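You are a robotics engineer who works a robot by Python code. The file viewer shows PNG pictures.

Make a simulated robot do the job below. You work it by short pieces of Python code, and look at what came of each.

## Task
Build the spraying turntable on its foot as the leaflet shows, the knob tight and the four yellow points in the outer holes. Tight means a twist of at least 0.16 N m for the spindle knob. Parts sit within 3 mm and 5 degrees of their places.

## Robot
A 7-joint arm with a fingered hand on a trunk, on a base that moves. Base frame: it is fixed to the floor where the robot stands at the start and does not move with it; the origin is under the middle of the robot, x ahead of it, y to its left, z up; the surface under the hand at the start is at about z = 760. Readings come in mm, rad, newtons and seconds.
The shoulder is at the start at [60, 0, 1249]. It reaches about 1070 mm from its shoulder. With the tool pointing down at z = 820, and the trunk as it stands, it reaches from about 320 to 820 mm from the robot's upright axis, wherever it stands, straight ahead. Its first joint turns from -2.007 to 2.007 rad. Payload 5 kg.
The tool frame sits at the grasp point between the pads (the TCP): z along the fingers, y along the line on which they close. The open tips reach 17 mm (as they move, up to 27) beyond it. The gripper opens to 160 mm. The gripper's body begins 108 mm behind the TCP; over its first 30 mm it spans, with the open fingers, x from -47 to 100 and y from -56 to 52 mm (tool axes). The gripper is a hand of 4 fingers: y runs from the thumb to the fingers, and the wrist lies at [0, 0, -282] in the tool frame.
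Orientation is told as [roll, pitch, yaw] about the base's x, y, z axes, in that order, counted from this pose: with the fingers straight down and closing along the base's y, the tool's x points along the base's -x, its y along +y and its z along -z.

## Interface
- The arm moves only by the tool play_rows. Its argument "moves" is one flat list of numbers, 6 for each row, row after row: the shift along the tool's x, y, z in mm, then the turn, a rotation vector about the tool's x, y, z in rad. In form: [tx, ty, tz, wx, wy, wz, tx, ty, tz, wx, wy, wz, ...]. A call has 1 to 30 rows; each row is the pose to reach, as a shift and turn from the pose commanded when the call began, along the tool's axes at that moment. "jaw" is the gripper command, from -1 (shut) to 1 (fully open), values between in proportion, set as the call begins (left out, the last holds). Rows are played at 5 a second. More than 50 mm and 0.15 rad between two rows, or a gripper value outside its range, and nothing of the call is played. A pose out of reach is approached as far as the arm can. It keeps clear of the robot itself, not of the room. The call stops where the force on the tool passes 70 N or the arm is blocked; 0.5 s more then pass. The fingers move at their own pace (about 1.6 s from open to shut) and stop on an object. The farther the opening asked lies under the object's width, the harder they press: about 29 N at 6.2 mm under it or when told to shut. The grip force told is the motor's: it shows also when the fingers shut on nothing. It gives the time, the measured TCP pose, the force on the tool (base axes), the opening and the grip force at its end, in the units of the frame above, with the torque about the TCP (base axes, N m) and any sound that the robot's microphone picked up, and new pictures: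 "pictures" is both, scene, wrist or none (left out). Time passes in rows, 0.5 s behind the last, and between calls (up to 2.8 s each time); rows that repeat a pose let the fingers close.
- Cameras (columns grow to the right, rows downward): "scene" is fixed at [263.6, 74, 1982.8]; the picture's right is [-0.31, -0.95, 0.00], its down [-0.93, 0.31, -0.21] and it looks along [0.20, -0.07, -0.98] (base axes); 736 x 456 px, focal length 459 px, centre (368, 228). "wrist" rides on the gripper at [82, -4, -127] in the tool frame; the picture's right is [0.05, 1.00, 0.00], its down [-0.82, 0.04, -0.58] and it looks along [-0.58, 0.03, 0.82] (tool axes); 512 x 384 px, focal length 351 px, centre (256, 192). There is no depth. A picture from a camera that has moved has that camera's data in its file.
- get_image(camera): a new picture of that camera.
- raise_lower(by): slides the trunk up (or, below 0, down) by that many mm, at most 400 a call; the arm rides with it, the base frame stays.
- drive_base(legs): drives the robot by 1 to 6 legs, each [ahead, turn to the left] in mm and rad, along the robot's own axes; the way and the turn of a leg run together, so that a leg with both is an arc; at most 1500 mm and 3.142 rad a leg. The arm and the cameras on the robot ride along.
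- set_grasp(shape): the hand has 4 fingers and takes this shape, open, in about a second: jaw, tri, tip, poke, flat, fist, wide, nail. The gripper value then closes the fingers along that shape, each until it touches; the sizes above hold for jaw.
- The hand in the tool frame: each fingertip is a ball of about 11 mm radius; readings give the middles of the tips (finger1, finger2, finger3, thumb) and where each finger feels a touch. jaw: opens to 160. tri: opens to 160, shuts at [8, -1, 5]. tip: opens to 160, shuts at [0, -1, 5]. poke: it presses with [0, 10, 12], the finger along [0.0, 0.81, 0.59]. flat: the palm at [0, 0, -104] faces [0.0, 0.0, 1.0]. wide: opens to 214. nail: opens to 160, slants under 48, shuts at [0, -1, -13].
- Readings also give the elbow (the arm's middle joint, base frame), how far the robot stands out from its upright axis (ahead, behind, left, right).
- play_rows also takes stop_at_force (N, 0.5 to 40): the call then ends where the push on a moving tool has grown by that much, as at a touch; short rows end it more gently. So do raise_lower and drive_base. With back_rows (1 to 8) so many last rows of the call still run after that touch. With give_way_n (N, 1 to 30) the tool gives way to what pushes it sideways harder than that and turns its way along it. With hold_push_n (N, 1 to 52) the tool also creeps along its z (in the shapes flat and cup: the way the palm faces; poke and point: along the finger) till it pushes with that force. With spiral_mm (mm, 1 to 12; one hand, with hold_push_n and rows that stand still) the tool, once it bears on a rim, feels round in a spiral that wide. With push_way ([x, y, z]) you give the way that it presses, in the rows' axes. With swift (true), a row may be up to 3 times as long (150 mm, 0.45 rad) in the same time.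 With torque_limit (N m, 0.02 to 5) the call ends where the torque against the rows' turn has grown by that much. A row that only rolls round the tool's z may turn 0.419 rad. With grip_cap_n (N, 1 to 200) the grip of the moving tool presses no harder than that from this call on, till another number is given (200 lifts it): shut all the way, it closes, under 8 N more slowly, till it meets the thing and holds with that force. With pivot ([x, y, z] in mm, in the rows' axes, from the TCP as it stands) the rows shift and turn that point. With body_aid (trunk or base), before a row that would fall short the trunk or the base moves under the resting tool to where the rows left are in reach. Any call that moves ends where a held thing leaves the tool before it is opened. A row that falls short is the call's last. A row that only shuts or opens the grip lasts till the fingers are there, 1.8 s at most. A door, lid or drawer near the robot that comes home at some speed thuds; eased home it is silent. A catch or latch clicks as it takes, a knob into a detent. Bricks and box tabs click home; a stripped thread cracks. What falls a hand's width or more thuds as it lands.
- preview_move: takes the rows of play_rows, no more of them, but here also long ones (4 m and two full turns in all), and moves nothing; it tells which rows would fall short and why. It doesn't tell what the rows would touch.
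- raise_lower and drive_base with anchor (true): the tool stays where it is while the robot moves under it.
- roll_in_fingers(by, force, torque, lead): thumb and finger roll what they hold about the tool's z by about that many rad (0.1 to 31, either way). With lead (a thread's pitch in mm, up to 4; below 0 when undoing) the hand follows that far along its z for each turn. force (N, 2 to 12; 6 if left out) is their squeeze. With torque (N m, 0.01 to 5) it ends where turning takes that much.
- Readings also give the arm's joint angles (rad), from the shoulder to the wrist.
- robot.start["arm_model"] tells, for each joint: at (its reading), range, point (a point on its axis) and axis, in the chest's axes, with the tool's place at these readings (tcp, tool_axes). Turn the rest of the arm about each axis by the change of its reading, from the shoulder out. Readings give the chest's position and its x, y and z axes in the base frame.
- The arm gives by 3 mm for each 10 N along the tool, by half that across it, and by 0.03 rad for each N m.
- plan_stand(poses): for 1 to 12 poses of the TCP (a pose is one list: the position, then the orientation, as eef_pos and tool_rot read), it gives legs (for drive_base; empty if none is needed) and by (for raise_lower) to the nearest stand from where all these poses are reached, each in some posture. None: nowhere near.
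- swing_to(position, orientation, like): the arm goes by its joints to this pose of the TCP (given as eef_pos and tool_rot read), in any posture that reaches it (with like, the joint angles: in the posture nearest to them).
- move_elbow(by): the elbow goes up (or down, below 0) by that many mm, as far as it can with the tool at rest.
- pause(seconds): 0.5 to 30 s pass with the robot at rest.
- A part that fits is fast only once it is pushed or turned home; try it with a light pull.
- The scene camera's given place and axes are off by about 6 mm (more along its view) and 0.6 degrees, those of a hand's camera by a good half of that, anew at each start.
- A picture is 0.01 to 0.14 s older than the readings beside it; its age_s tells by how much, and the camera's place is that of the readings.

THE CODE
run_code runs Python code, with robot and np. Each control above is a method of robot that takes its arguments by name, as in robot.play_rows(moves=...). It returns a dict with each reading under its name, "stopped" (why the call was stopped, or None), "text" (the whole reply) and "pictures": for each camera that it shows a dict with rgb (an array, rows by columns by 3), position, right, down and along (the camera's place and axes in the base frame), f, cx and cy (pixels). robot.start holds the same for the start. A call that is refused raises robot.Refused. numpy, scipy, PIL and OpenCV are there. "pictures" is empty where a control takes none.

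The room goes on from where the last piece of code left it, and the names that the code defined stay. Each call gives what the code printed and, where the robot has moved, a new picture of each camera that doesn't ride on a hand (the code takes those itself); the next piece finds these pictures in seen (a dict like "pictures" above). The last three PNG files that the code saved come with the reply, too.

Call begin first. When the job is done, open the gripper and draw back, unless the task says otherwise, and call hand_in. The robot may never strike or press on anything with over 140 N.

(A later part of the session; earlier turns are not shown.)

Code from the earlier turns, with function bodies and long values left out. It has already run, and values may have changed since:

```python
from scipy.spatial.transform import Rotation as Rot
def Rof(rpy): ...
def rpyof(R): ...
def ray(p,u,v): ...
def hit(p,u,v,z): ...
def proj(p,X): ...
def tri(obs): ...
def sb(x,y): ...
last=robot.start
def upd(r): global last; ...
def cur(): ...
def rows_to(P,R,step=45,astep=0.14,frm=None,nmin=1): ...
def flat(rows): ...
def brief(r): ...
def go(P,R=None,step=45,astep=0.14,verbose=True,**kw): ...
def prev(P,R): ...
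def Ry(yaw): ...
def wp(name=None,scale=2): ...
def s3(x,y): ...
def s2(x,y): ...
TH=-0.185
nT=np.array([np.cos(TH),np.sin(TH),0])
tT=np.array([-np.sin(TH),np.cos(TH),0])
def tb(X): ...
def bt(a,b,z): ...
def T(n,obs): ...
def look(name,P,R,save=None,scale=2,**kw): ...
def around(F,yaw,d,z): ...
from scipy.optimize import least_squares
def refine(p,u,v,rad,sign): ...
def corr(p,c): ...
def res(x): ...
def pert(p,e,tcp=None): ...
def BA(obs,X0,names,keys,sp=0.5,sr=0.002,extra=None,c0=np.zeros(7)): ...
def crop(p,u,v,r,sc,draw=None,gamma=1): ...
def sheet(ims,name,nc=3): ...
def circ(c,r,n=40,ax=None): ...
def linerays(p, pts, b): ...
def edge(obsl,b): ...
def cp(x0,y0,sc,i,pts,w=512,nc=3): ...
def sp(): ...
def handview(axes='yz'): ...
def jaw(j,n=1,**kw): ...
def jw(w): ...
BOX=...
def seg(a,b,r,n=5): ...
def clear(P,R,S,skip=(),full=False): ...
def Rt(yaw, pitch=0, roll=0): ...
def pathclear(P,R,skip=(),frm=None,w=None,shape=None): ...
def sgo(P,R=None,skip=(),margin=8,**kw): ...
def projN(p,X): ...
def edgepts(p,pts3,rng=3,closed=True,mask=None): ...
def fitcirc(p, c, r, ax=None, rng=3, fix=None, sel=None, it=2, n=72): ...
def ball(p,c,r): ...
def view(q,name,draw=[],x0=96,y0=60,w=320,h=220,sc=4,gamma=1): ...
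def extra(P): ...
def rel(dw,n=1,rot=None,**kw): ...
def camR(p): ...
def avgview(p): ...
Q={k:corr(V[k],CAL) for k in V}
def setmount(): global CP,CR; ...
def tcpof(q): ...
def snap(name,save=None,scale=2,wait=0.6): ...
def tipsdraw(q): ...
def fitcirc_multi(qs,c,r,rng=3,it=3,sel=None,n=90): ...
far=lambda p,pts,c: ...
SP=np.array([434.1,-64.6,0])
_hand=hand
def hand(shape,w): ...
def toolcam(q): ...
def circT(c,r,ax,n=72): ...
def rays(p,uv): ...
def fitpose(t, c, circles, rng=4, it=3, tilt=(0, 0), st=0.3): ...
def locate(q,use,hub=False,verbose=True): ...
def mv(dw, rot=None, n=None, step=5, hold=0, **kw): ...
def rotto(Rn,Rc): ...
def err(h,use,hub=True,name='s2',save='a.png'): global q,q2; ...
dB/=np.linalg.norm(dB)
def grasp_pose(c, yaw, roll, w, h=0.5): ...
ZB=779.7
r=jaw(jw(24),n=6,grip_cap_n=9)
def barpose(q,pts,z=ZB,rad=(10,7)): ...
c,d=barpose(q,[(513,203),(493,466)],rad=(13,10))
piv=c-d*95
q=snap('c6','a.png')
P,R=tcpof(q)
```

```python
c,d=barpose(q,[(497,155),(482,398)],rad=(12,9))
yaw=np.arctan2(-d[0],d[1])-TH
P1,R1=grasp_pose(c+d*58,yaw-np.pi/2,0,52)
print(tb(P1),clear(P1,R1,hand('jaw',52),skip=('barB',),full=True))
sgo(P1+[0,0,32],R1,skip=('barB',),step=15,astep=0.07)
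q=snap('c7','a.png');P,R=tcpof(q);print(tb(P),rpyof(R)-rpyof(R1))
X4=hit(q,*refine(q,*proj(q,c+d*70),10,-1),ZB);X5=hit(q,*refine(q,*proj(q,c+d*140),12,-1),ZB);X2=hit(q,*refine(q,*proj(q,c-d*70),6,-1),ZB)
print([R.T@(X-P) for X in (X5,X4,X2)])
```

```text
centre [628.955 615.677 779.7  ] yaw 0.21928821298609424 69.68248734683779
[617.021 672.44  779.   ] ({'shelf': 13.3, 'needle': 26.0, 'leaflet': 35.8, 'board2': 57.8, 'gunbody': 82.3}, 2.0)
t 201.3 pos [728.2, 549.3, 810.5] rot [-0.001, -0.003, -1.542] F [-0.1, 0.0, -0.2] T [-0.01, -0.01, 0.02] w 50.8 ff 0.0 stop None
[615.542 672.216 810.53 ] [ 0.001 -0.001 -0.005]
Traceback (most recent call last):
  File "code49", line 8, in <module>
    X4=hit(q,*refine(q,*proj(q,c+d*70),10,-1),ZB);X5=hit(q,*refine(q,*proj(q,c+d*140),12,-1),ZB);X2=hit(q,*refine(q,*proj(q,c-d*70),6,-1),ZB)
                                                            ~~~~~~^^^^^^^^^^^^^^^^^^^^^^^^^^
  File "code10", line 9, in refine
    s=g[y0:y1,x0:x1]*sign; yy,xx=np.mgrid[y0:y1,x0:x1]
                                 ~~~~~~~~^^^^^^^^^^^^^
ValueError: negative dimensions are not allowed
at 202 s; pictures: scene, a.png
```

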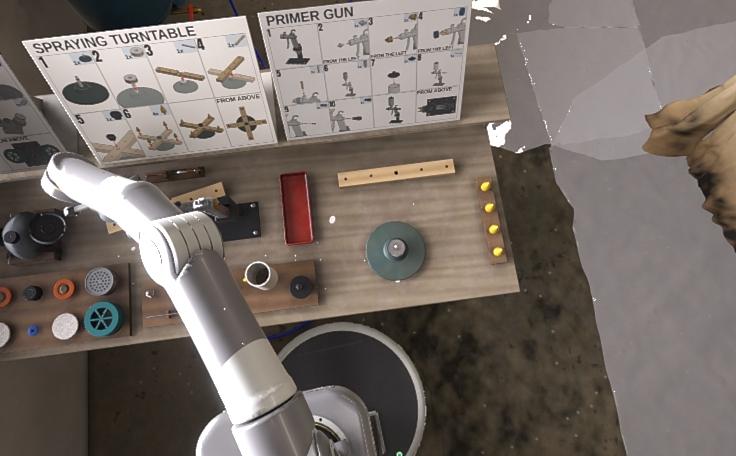

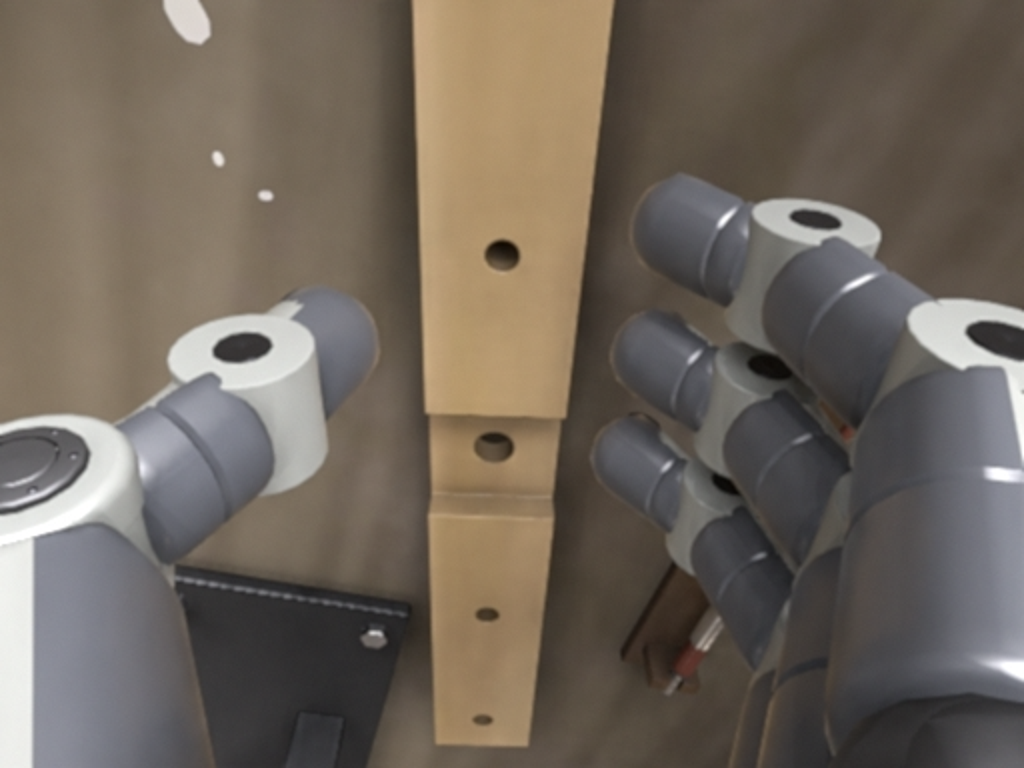

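```python
X4=hit(q,*refine(q,*s2(502,255),12,-1),ZB);X2=hit(q,*refine(q,*s2(487,614),7,-1),ZB);X1=hit(q,*refine(q,*s2(482,720),6,-1),ZB)
L=[R.T@(X-P) for X in (X4,X2,X1)];print(L,np.linalg.norm(X4-X2),np.linalg.norm(X1-X2))
mv(R[:,1]*(L[0][1]+0.9)+[0,0,-24],step=6)
mv([0,0,-11],step=1.2,stop_at_force=2)
mv([0,0,0.7],n=1)
r=jaw(jw(25),n=7,grip_cap_n=22);print(r.get('touch'),r['contact_force'])
q=snap('c8','a.png')
mv([0,0,16],step=3)
q=snap('c9','b.png',wait=1.5);print(last['text'])
```

```text
[array([11.82 ,  0.008, 30.816]), array([-128.093,    0.627,   30.98 ]), array([-197.932,    0.897,   31.062])] 139.91475598260843 69.83921765149127
t 203.1 pos [730.3, 548.2, 787.9] rot [-0.001, -0.001, -1.541] F [0.3, 1.0, -1.4] T [0.02, -0.05, -0.02] w 50.8 ff 0.2 stop None
t 205.7 pos [730.7, 548.2, 778.5] rot [0.001, -0.001, -1.541] F [0.3, -0.4, 1.8] T [0.0, -0.01, 0.01] w 51.1 ff 0.0 stop stopped in row 10: the force on the tool changed by as much as was asked; the commanded pose now lies on the row's line, as far along as the tool got
    touch: [[32.2, 36.6, 18.9], -, -, [2.8, -43.1, 19.3]]
t 206.2 pos [731.7, 547.5, 779.2] rot [0.001, -0.001, -1.541] F [0.3, 0.2, -0.9] T [0.02, -0.02, 0.02] w 51.0 ff 0.1 stop None
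jaw -0.688 w 36.3 ff 21.8 [[30.4, 28.1, 6.2], [0.2, 28.9, 6.4], [-29.3, 28.5, 6.3], [0.2, -28.8, 3.7]] None
[[29.7, 19.5, 6.1], [0.1, 20.0, 6.3], [-30.2, 20.6, 6.3], [0.2, -20.7, 4.3]] [-0.3, 0.3, -0.6]
t 210.3 pos [728.6, 546.2, 796.0] rot [0.001, 0.001, -1.541] F [0.1, 0.3, -0.8] T [0.13, -0.01, -0.02] w 36.1 ff 21.4 stop None
    touch: [[29.6, 20.6, 6.4], [-0.1, 20.3, 6.0], [-30.3, 21.4, 5.4], [-0.3, -19.9, 3.7]]
time_s: 211.8
eef_pos: [729.0, 546.5, 795.9]
tool_rot: [0.001, 0.001, -1.541]
contact_force: [1.0, -0.1, -1.5]
mean force: [0.13, 0.06, -1.44]
torque: [0.09, -0.01, 0.01]
grip_width: 36.1
finger_force: 21.8
shape: jaw
fingertips: [[30.4, 28.1, 6.2], [0.2, 28.9, 6.4], [-29.3, 28.5, 6.3], [0.2, -28.8, 3.7]]
touch: [[29.9, 20.7, 6.4], [-0.2, 19.4, 6.5], [-29.7, 20.8, 6.5], [0.0, -20.2, 4.0]]
joint angles: [-0.248, 1.477, 0.747, 0.904, -1.241, 1.206, 0.457]
elbow: [465.5, 312.9, 1260.2]
trunk travel left (down, up): [-861.0, 129.0]
robot x, y, heading: [29.2, 240.0, -0.1]
stands out: [748.0, 302.0, 487.0, 345.0]
chest position: [27.4, 237.5, 1252.7]
chest axes: [[0.9947, -0.103, -0.0002], [0.103, 0.9947, -0.0002], [0.0002, 0.0002, 1.0]]
at 212 s; pictures: scene, a.png, b.png
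```

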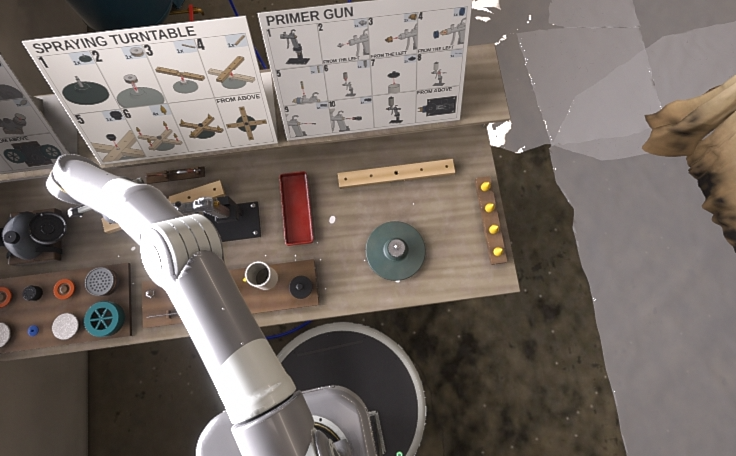

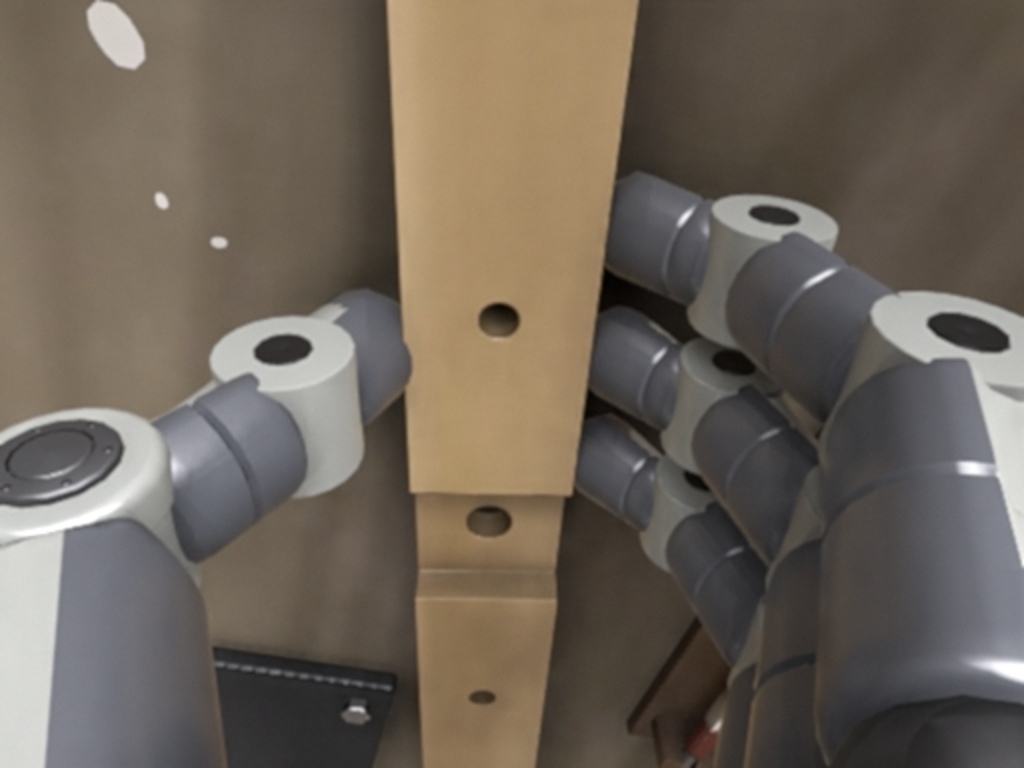

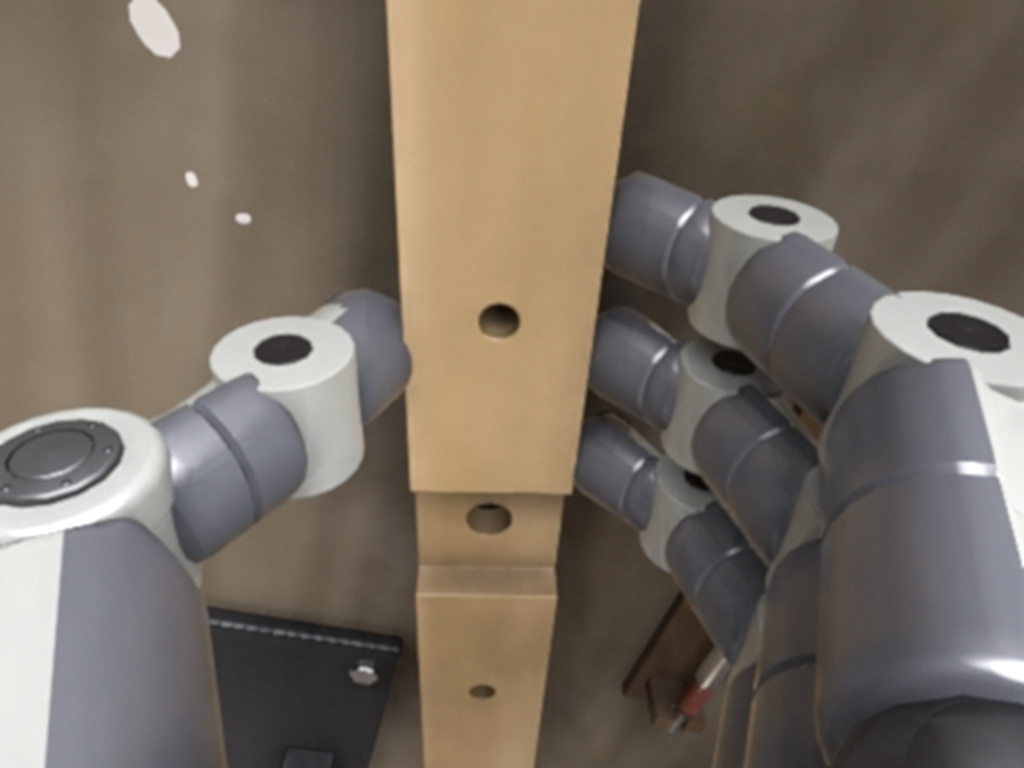

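```python
HELD=[]
def hand(shape,w):
    S=_hand('tip' if shape=='nail' else shape,w)
    return np.vstack([S]+HELD) if HELD else S
def barspheres(off): return np.array([[x-off,y,10,12.] for x in np.linspace(-152,152,20) for y in (-10,10)])
HELD=[barspheres(58)]
del BOX['barB']
P,R=cur()
W=[(bt(600,720,815),R),(bt(600,720,1085),R),(bt(500,450,1090),Rt(-np.pi/2)),(bt(450,90,1080),Rt(-np.pi/2))]
f=cur()
for P_,R_ in W:
    print(pathclear(P_,R_,frm=f));f=(P_,R_)
print(robot.preview_move(moves=flat([rows_to(P_,R_)[-1] for P_,R_ in W]))['text'])
```

```text
(np.float64(9.015059773572258), np.float64(0.0), ({'plate': 9.0, 'shelf': 14.4, 'post': 19.3, 'needle': 35.0, 'leaflet': 45.9}, 13.7))
(np.float64(21.95274833271776), np.float64(0.24137931034482757), ({'shelf': 22.0, 'leaflet': 32.2, 'post': 42.8, 'trigger': 46.5, 'mask': 49.0}, 98.0))
(np.float64(44.44447351725031), np.float64(0.3103448275862069), ({'guntop': 44.4, 'gunbody': 82.4, 'post': 114.4, 'trigger': 114.5, 'leaflet': 130.7}, 304.4))
(np.float64(56.65945979683843), np.float64(0.0), ({'guntop': 56.7, 'gunbody': 92.4, 'post': 122.6, 'trigger': 125.2, 'cup': 139.8}, 308.0))
every row is in reach
fingertips at the last pose, as now bent (base frame): [[495.0, 30.0, 1074.0], [490.0, 1.0, 1074.0], [485.0, -29.0, 1074.0], [433.0, 11.0, 1076.0]]
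at 212 s; pictures: scene
```

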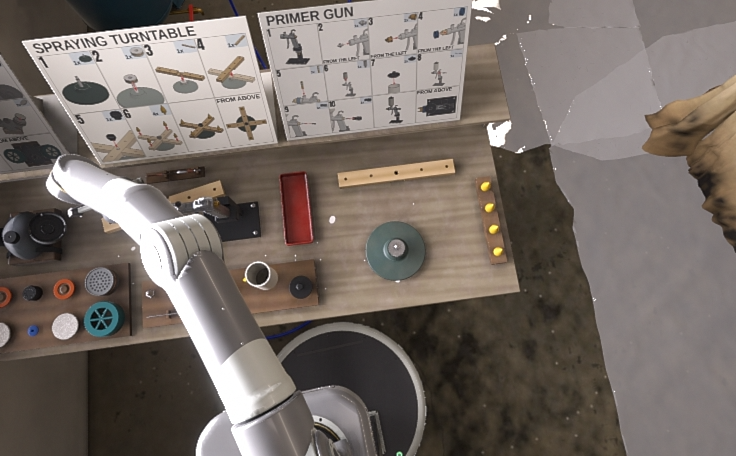

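```python
r=sgo(*W[0],step=10,margin=5)
r=sgo(*W[1],step=20)
assert r['stopped'] is None and r['finger_force']>10
r=sgo(*W[2],step=25,astep=0.06)
r=sgo(*W[3],step=30)
assert r['stopped'] is None
r=sgo(SP+tT*58+[0,0,900],Rt(-np.pi/2),step=20)
q=snap('c10','a.png');print(last['text'])
```

```text
t 213.5 pos [723.8, 599.1, 814.9] rot [0.001, 0.001, -1.541] F [0.2, -0.1, -1.9] T [0.09, 0.04, 0.04] w 36.0 ff 22.4 stop None
t 216.8 pos [720.7, 596.1, 1086.0] rot [0.001, 0.003, -1.543] F [-0.3, -0.7, -1.4] T [0.08, 0.0, 0.0] w 35.8 ff 22.3 stop None
t 219.7 pos [576.1, 350.3, 1089.3] rot [-0.001, 0.0, -1.754] F [-0.5, 0.0, -1.3] T [0.1, 0.01, -0.01] w 35.8 ff 22.0 stop None
t 222.7 pos [460.0, 2.3, 1081.2] rot [-0.001, 0.0, -1.754] F [0.4, -0.2, -2.5] T [0.11, 0.01, 0.0] w 35.8 ff 21.6 stop None
t 225.1 pos [445.4, -6.8, 899.8] rot [-0.003, -0.002, -1.756] F [0.2, 0.1, -1.9] T [0.03, -0.03, -0.03] w 35.3 ff 22.4 stop None
time_s: 225.7
eef_pos: [445.7, -6.8, 899.9]
tool_rot: [-0.003, -0.002, -1.754]
contact_force: [0.5, -0.3, -1.1]
mean force: [0.17, 0.04, -1.53]
torque: [0.08, -0.04, 0.01]
grip_width: 35.3
finger_force: 22.0
shape: jaw
fingertips: [[30.4, 28.1, 6.2], [-0.3, 28.4, 5.7], [-30.3, 28.1, 5.7], [0.5, -29.8, 4.1]]
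touch: [[29.5, 19.8, 5.9], [0.2, 20.3, 6.5], [-29.6, 19.8, 6.5], [0.0, -20.6, 4.0]]
joint angles: [1.103, 0.791, 0.702, 2.168, -1.201, 0.66, 0.298]
elbow: [214.6, -38.2, 1503.4]
trunk travel left (down, up): [-861.0, 129.0]
robot x, y, heading: [29.1, 240.0, -0.1]
stands out: [519.0, 302.0, 345.0, 345.0]
chest position: [27.6, 236.7, 1251.2]
chest axes: [[0.9947, -0.103, -0.0002], [0.103, 0.9947, 0.0001], [0.0002, -0.0002, 1.0]]
at 226 s; pictures: scene, a.png
```

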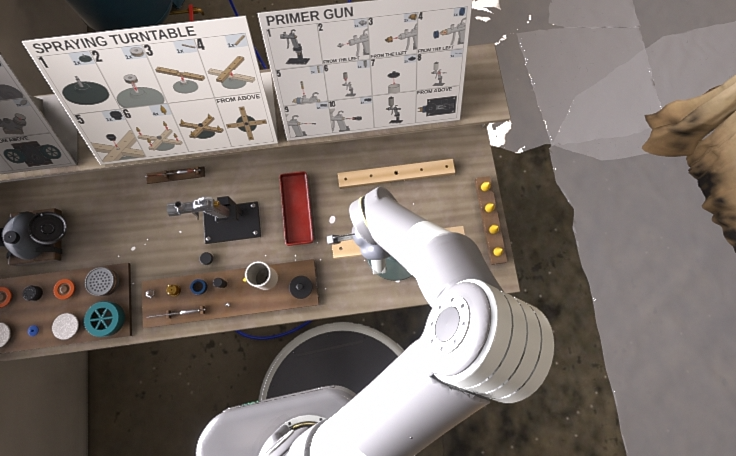

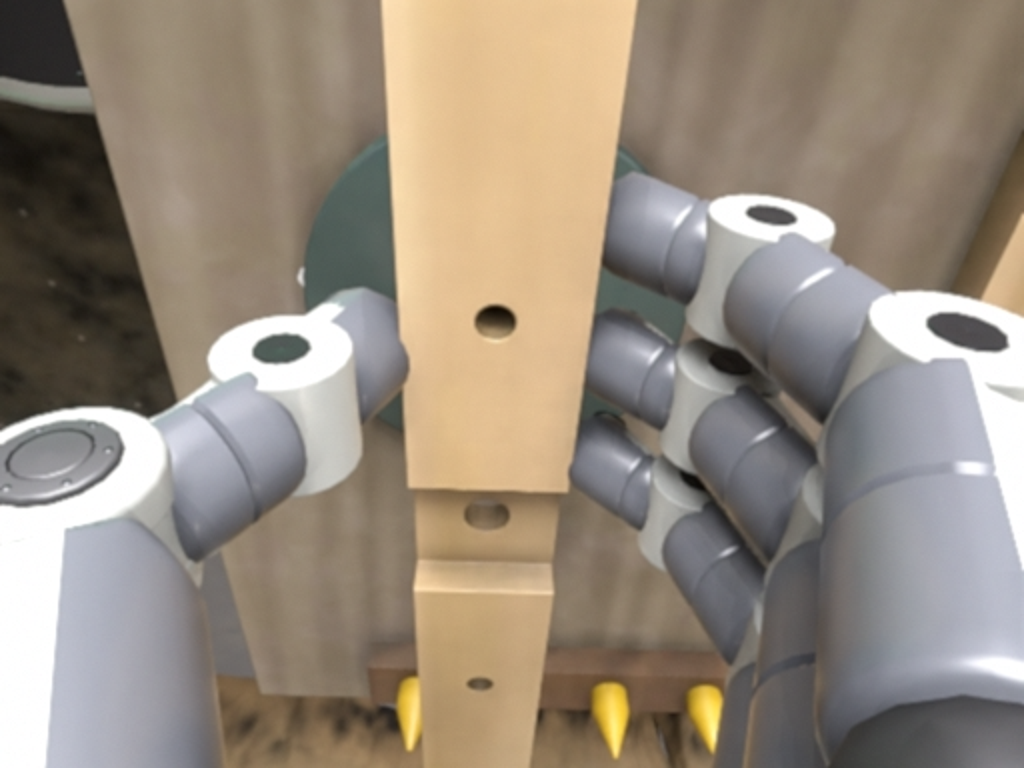

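```python
def line3(a,b,n): return np.linspace(np.array(a,float),np.array(b,float),n)
def barmodel(dims,kind):
    Wd,N,rh,rc,Dn=dims;h=Wd/2;M=[]
    if kind=='B':
        for s_ in (-1,1):
            M+=[line3((24,s_*h,0),(150,s_*h,0),40),line3((-24,s_*h,0),(-150,s_*h,0),30)]
        M+=[line3((N/2,-h+3,0),(N/2,h-3,0),14),line3((-N/2,-h+3,0),(-N/2,h-3,0),14),circT((0,0,Dn),rc,(0,0,1),24)]
    else:
        for s_ in (-1,1): M+=[line3((-150,s_*h,0),(150,s_*h,0),80)]
        M+=[circT((0,0,0),rc,(0,0,1),24)]
    M+=[circT((x_,0,0),rh,(0,0,1),20) for x_ in (-140,-70,70,140)]
    return M
def fitbar(cam,x0,dims,kind,freedims=False,fixz=False,it=3,rng=3,occl=None):
    x=np.r_[x0,dims].astype(float)
    def tr(x): 
        Rm=Rot.from_rotvec(x[3:6]).as_matrix();return [m@Rm.T+x[:3] for m in barmodel(x[6:],kind)]
    for _ in range(it):
        D=[]
        for m in tr(x):
            u0=projN(cam,m);t_=np.gradient(u0,axis=0);t_/=np.linalg.norm(t_,axis=1)[:,None];n_=np.c_[-t_[:,1],t_[:,0]]
            uv,g,ok=edgepts(cam,m,rng);ok&=(u0[:,0]>4)&(u0[:,0]<507)&(u0[:,1]>4)&(u0[:,1]<379)&(g>4)&((m-cam['position'])@cam['along']>10)
            D.append((uv,n_,ok))
        free=list(range(6))+(list(range(6,11)) if freedims else [])
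        if fixz: free=[i for i in free if i not in (2,3,4)]
        def res(y):
            xx=x.copy();xx[free]=y
            return np.concatenate([((projN(cam,m)-uv)*n_).sum(1)[ok] for m,(uv,n_,ok) in zip(tr(xx),D)])
        s=least_squares(res,x[free],loss='cauchy',f_scale=0.3,x_scale='jac');x[free]=s.x;rng=max(2,rng-1)
    return x,np.median(abs(s.fun)),tr(x)
dimsB=[40,40.5,4.2,6.3,10]
for k,x0 in [('c7',[-58,0.3,30.9,0,0,-0.004]),('c8',[-58,-0.3,-0.5,0,0,0])]:
    x,e,M=fitbar(toolcam(Q[k]),x0,dimsB,'B',freedims=True,fixz=True,rng=4);print(k,x,e)
dimsB=x[6:]
for k in ['c8','c9','c10']:
    x,e,M=fitbar(toolcam(Q[k]),x[:6],dimsB,'B',rng=5,it=4);print(k,x[:6],e)
view(toolcam(q),'a.png',[(m,'red') for m in M],x0=150,y0=100,w=200,h=284,sc=4)
```

```text
c7 [-58.047   0.229  30.9     0.      0.     -0.005  40.092  39.99    3.966   6.153   9.591] 0.09833134322668852
c8 [-58.548  -0.32   -0.5     0.      0.     -0.002  40.106  40.254   4.118   6.142   9.998] 0.10588731558915104
c8 [-58.691  -0.267  -0.349   0.016   0.002  -0.002] 0.10183363857468763
c9 [-58.76   -0.228   0.594   0.029   0.017  -0.002] 0.10712777385071387
c10 [-59.112  -1.064   2.081   0.008   0.037  -0.001] 0.13677058751393895
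at 226 s; pictures: a.png
```

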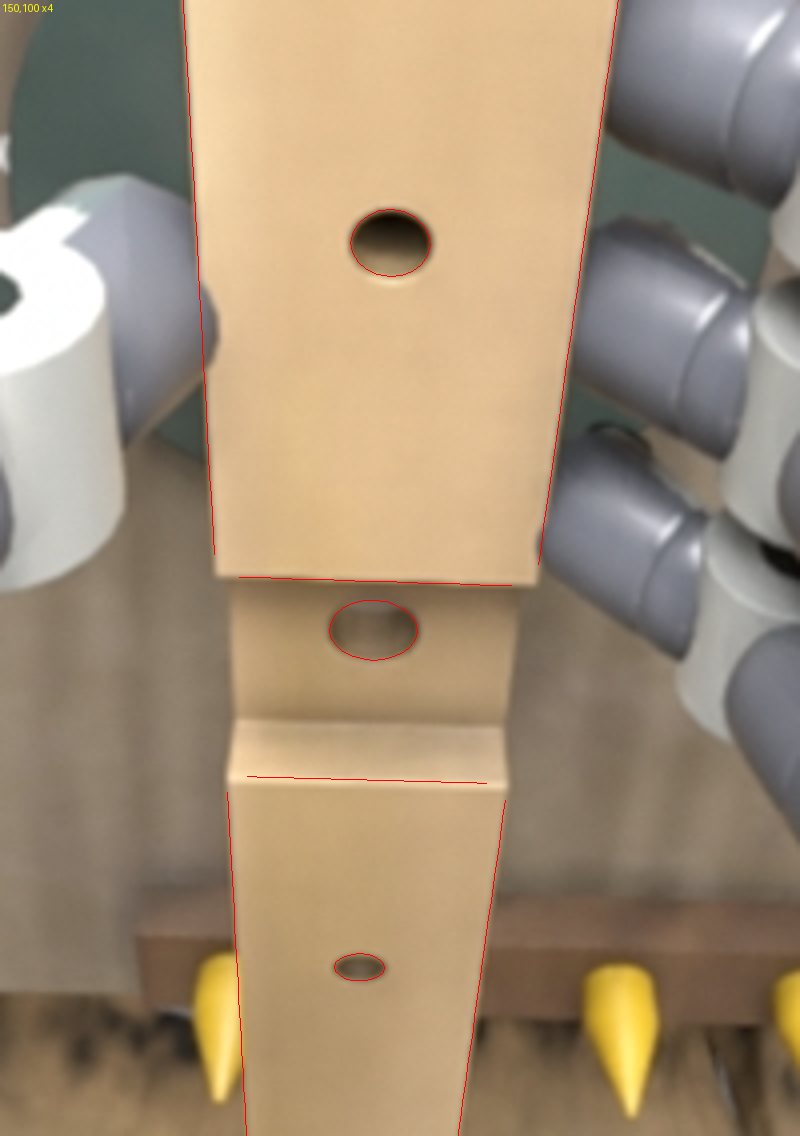

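```python
jaw(jw(20),n=2,grip_cap_n=30)
xb=x[:6].copy()
TB=0.003
def barerr(name,kind='B',yaw=-np.pi/2+TB,use=None,rng=4):
    global q,xb,M
    q=snap(name,wait=0.5)
    x,e,M=fitbar(toolcam(q),xb,dimsB,kind,rng=rng,it=3);xb=x[:6]
    qq=locate(q,use) if use else q
    P,R=tcpof(qq);Rm=Rot.from_rotvec(xb[3:]).as_matrix()
    bot=P+R@(xb[:3]+Rm@[0,0,20 if kind=='B' else 10]);w=rotto(Rt(yaw),R@Rm)
    print('inhand',xb,round(e,2),'hole bottom err',bot-SP,'rot needed',w)
    return bot-SP,w,[float(v) for v in xb[:3]+Rm@[0,0,20 if kind=='B' else 10]]
e,w,pv=barerr('c11')
mv([-e[0],-e[1],851-e[2]],rot=w,step=8,pivot=pv)
e,w,pv=barerr('c12')
view(q,'a.png',[(circ(SP+[0,0,771],79.4,90),'red'),(circ(SP+[0,0,846],4),'red'),(circ(SP+[0,0,760],80,90),'blue')],x0=100,y0=40,w=300,h=300,sc=4)
```

```text
jaw -0.75 w 35.3 ff 29.0 [[30.0, 26.9, 6.0], [0.1, 27.3, 6.4], [-29.9, 26.9, 6.3], [0.5, -29.8, 4.1]] None
inhand [-59.114  -1.292   1.912  -0.      0.036   0.   ] 0.11 hole bottom err [ -0.629   0.04  878.876] rot needed [-0.034  0.005  0.001]
t 228.1 pos [446.3, -5.3, 869.0] rot [-0.001, -0.036, -1.754] F [-0.2, -0.4, -1.9] T [0.1, -0.05, 0.04] w 35.5 ff 29.0 stop None
    touch: [[30.0, 20.4, 6.2], [0.7, 19.5, 5.7], [-30.2, 19.7, 5.2], [0.4, -20.3, 4.0]]
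inhand [-59.12   -1.344   1.939  -0.005   0.037   0.   ] 0.11 hole bottom err [  0.492   0.835 849.537] rot needed [-0.     0.005  0.001]
at 229 s; pictures: scene, a.png
```

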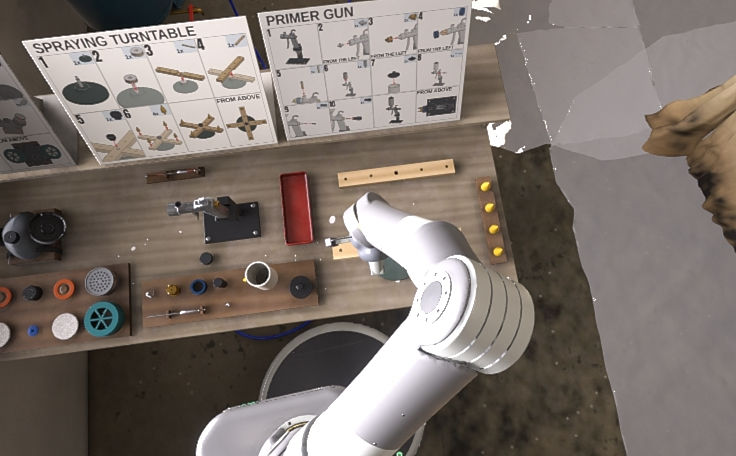

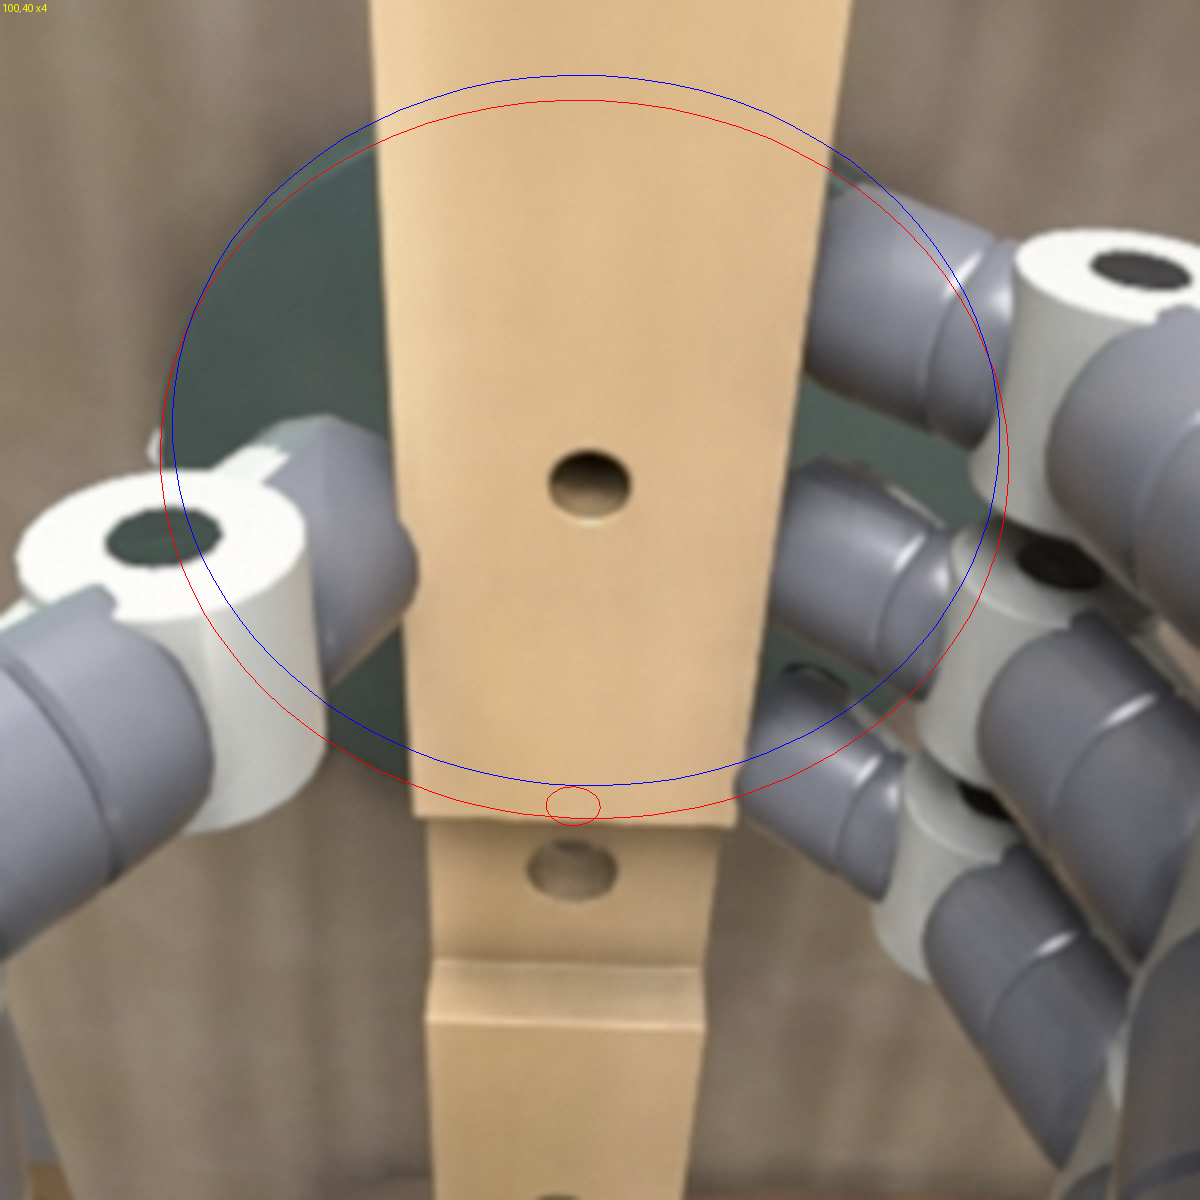

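```python
mv([-0.4,-0.6,0],n=1)
mv([0,0,-14],step=1.2,stop_at_force=2.5)
e,w,pv=barerr('c13')
view(q,'a.png',[(circ(SP+[0,0,846],4),'red')],x0=203,y0=225,w=80,h=70,sc=12)
```

```text
t 229.0 pos [446.3, -7.0, 869.9] rot [-0.001, -0.036, -1.753] F [1.0, 0.2, -2.0] T [0.05, -0.02, -0.03] w 35.5 ff 28.7 stop None
    touch: [[30.4, 19.3, 6.0], [-0.1, 20.0, 5.9], [-29.6, 19.7, 6.2], [0.3, -19.7, 4.4]]
t 231.7 pos [445.4, -5.6, 854.6] rot [-0.001, -0.036, -1.753] F [-0.5, 0.1, -0.7] T [0.11, -0.01, -0.02] w 35.5 ff 28.7 stop None
    touch: [[29.5, 19.5, 5.4], [-0.2, 20.0, 6.4], [-30.3, 20.6, 5.9], [0.1, -19.8, 3.5]]
inhand [-59.121  -1.344   1.94   -0.004   0.037   0.   ] 0.1 hole bottom err [ -0.163   0.764 834.973] rot needed [0.    0.004 0.001]
at 232 s; pictures: scene, a.png
```

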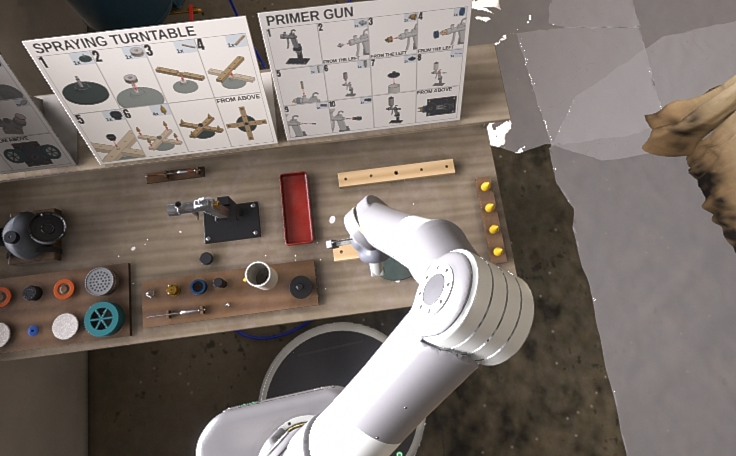

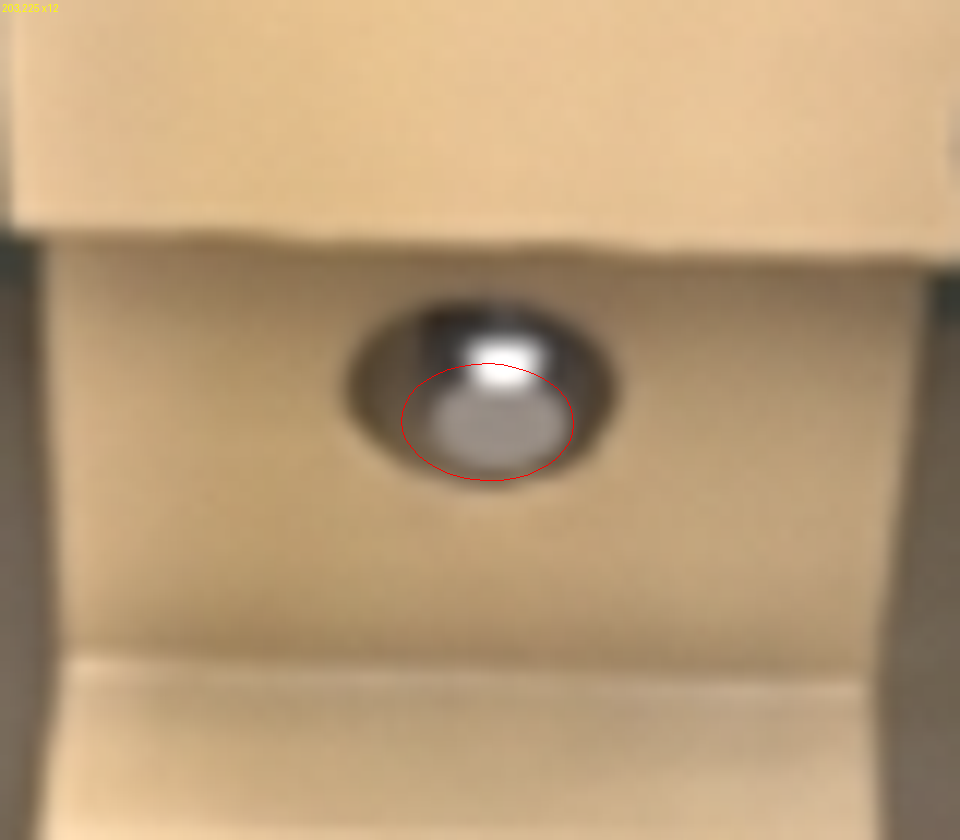

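```python
mv(bt(0.7,-0.5,0),n=1,hold=1)
mv([0,0,-10],step=0.8,stop_at_force=3)
e,w,pv=barerr('c14')
view(q,'a.png',[(circ(SP+[0,0,846],4),'red')],x0=203,y0=225,w=80,h=70,sc=12)
```

```text
t 233.0 pos [446.3, -6.4, 854.5] rot [-0.001, -0.036, -1.754] F [0.4, -0.6, -1.0] T [0.08, -0.05, 0.02] w 35.5 ff 29.0 stop None
    touch: [[29.5, 19.8, 5.7], [0.3, 19.7, 6.4], [-30.0, 19.8, 5.7], [0.0, -19.7, 4.9]]
t 235.9 pos [446.8, -6.4, 844.8] rot [-0.001, -0.036, -1.753] F [0.0, 0.2, -1.8] T [0.13, -0.03, 0.0] w 35.6 ff 28.6 stop None
    touch: [[30.2, 20.0, 6.2], [0.5, 20.0, 5.4], [-30.1, 19.9, 5.0], [-0.3, -19.6, 3.8]]
inhand [-59.078  -1.512   1.563   0.007   0.032   0.003] 0.11 hole bottom err [  0.626  -0.029 825.767] rot needed [ 0.003 -0.007  0.004]
at 236 s; pictures: scene, a.png
```

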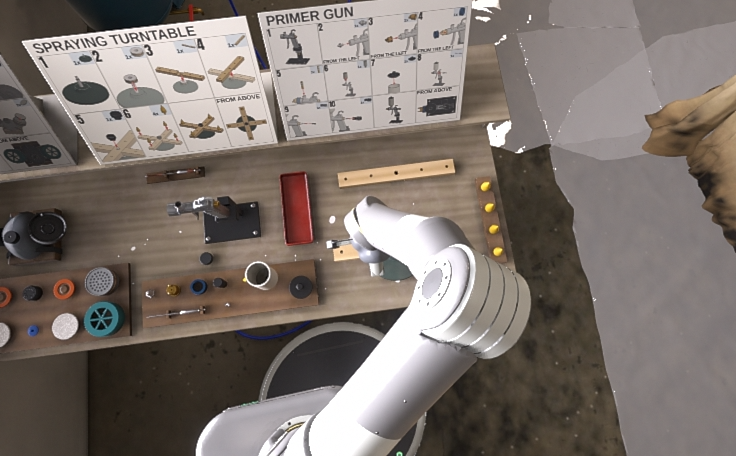

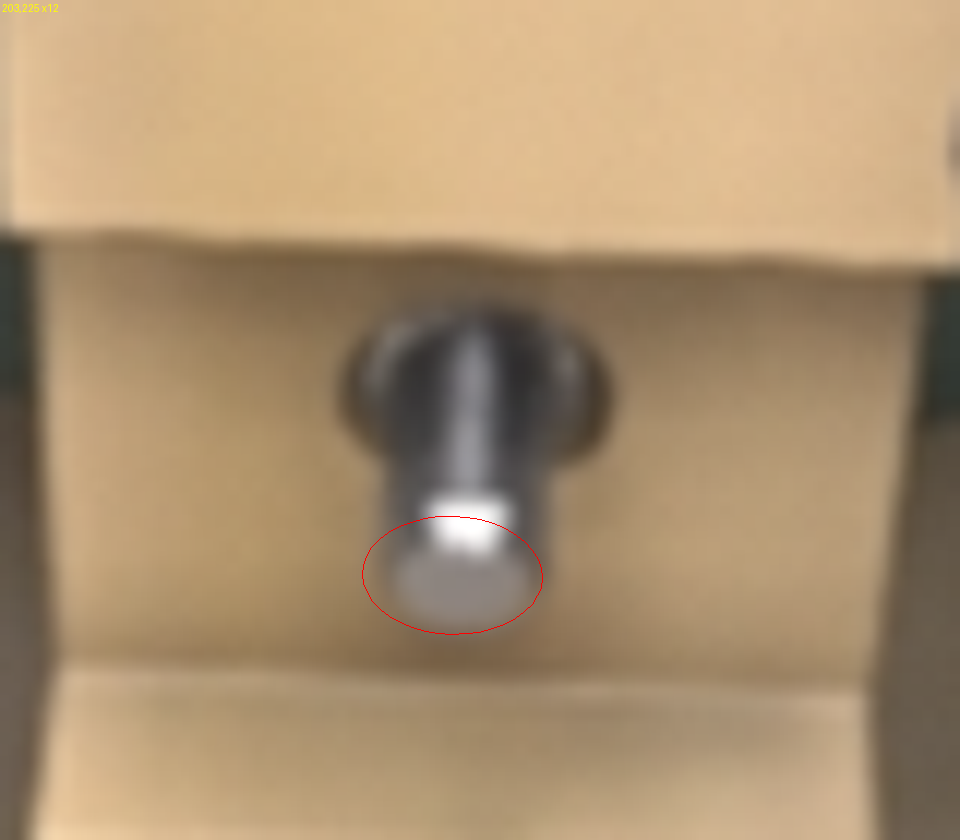

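```python
mv(bt(-0.2,0,-16),step=1.0,stop_at_force=3)
e,w,pv=barerr('c15')
print(last['text'])
```

```text
t 240.4 pos [445.4, -5.1, 832.0] rot [-0.002, -0.037, -1.755] F [-0.4, 0.4, -0.2] T [0.07, -0.01, 0.04] w 35.7 ff 29.0 stop stopped in row 17: the force on the tool changed by as much as was asked; the commanded pose now lies on the row's line, as far along as the tool got
    touch: [[29.6, 20.2, 6.4], [-0.7, 19.8, 5.3], [-30.7, 20.2, 6.0], [0.8, -20.0, 3.1]]
inhand [-59.023  -1.592   1.176   0.014   0.027   0.004] 0.12 hole bottom err [ -0.557  -0.198 813.084] rot needed [ 0.007 -0.017  0.007]
time_s: 240.9
eef_pos: [445.4, -5.1, 832.0]
tool_rot: [-0.002, -0.037, -1.756]
contact_force: [-1.0, 0.1, -0.5]
mean force: [0.35, -0.2, -0.79]
torque: [0.06, -0.02, -0.02]
grip_width: 35.7
finger_force: 28.7
shape: jaw
fingertips: [[30.0, 26.9, 6.0], [0.1, 27.3, 6.4], [-29.7, 26.8, 5.1], [0.5, -29.8, 4.1]]
touch: [[29.9, 19.9, 5.9], [-0.3, 18.9, 6.0], [-29.9, 19.9, 4.9], [0.5, -20.0, 4.0]]
joint angles: [0.949, 0.913, 0.534, 2.128, -1.398, 0.543, 0.557]
elbow: [266.8, -44.7, 1464.7]
trunk travel left (down, up): [-862.0, 128.0]
robot x, y, heading: [29.1, 240.0, -0.1]
stands out: [520.0, 302.0, 345.0, 345.0]
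chest position: [27.0, 237.2, 1251.9]
chest axes: [[0.9947, -0.103, -0.0001], [0.103, 0.9947, 0.0001], [0.0001, -0.0001, 1.0]]
at 241 s; pictures: scene
```

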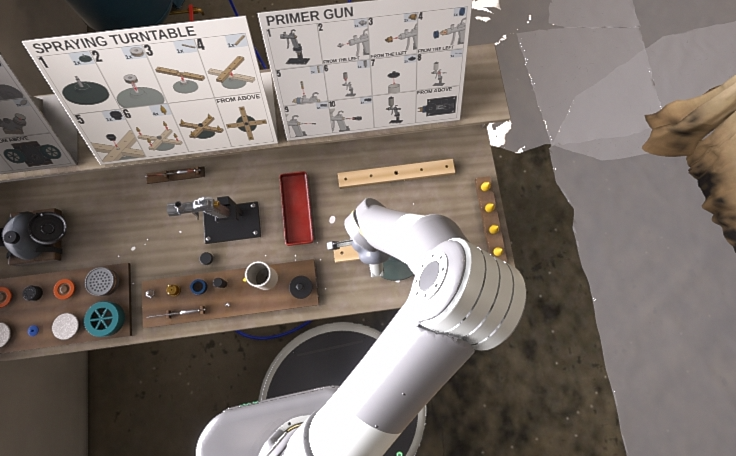

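```python
jaw(jw(41),n=3,grip_cap_n=200)
jaw(jw(56),n=2)
mv([0,0,45],step=8)
HELD=[]
BOX['crossB']=(416,460,-146,178,812,835)
sgo(SP-nT*30+[0,0,960],Rt(0),step=20,astep=0.12)
q=snap('c16','a.png');q2=locate(q,['A2','A3','A4','A5','sBig'])
def barworld(q,c,yaw,kind,rng=5):
    x0=np.r_[c,Rot.from_matrix(Rt(yaw)).as_rotvec()]
    # fit in a frame near the expected pose
    R_=Rt(yaw);cam=dict(q);cam['position']=R_.T@(q['position']-c)
    for k in ('right','down','along'): cam[k]=R_.T@q[k]
    x,e,M=fitbar(cam,np.zeros(6),dimsB,kind,rng=rng,it=4)
    cw=c+R_@x[:3];w=R_@x[3:6];print('centre',cw,'table',tb(cw),'rot',w,'yaw',yaw+w[2],round(e,2))
    return cw,yaw+w[2],[m@R_.T+c for m in M]
cw,yawB,M=barworld(q2,SP+[0,0,833.5],-np.pi/2,'B')
view(q2,'b.png',[(m,'red') for m in M],x0=0,y0=0,w=512,h=384,sc=3)
```

```text
jaw -0.488 w 40.6 ff 0.1 [[30.2, 30.1, 5.9], [-0.4, 29.8, 6.5], [-29.3, 30.6, 4.5], [-0.2, -32.9, 4.4]] None
jaw -0.3 w 56.9 ff 0.0 [[30.1, 38.4, 6.1], [-0.5, 37.9, 6.7], [-30.2, 37.8, 6.3], [-0.2, -40.7, 4.6]] None
t 244.8 pos [446.2, -5.1, 875.3] rot [0.001, -0.038, -1.754] F [-0.4, 0.6, -0.4] T [-0.02, 0.0, 0.0] w 56.9 ff 0.1 stop None
t 248.2 pos [404.5, -61.7, 958.9] rot [0.003, -0.003, -0.185] F [0.2, 0.4, -0.3] T [-0.03, 0.0, -0.01] w 57.2 ff 0.0 stop None
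locate [ 1.167 -0.496 -1.172] [-0.559 -0.164  0.345] [  0.1   0.    0.3   0.    0.5   0.   -1.2   2.5 -15.9  -6.7]
centre [435.507 -64.89  831.696] table [440.012  16.327 831.696] rot [-0.002 -0.005 -0.004] yaw -1.5749295806622785 0.12
at 249 s; pictures: scene, a.png, b.png
```

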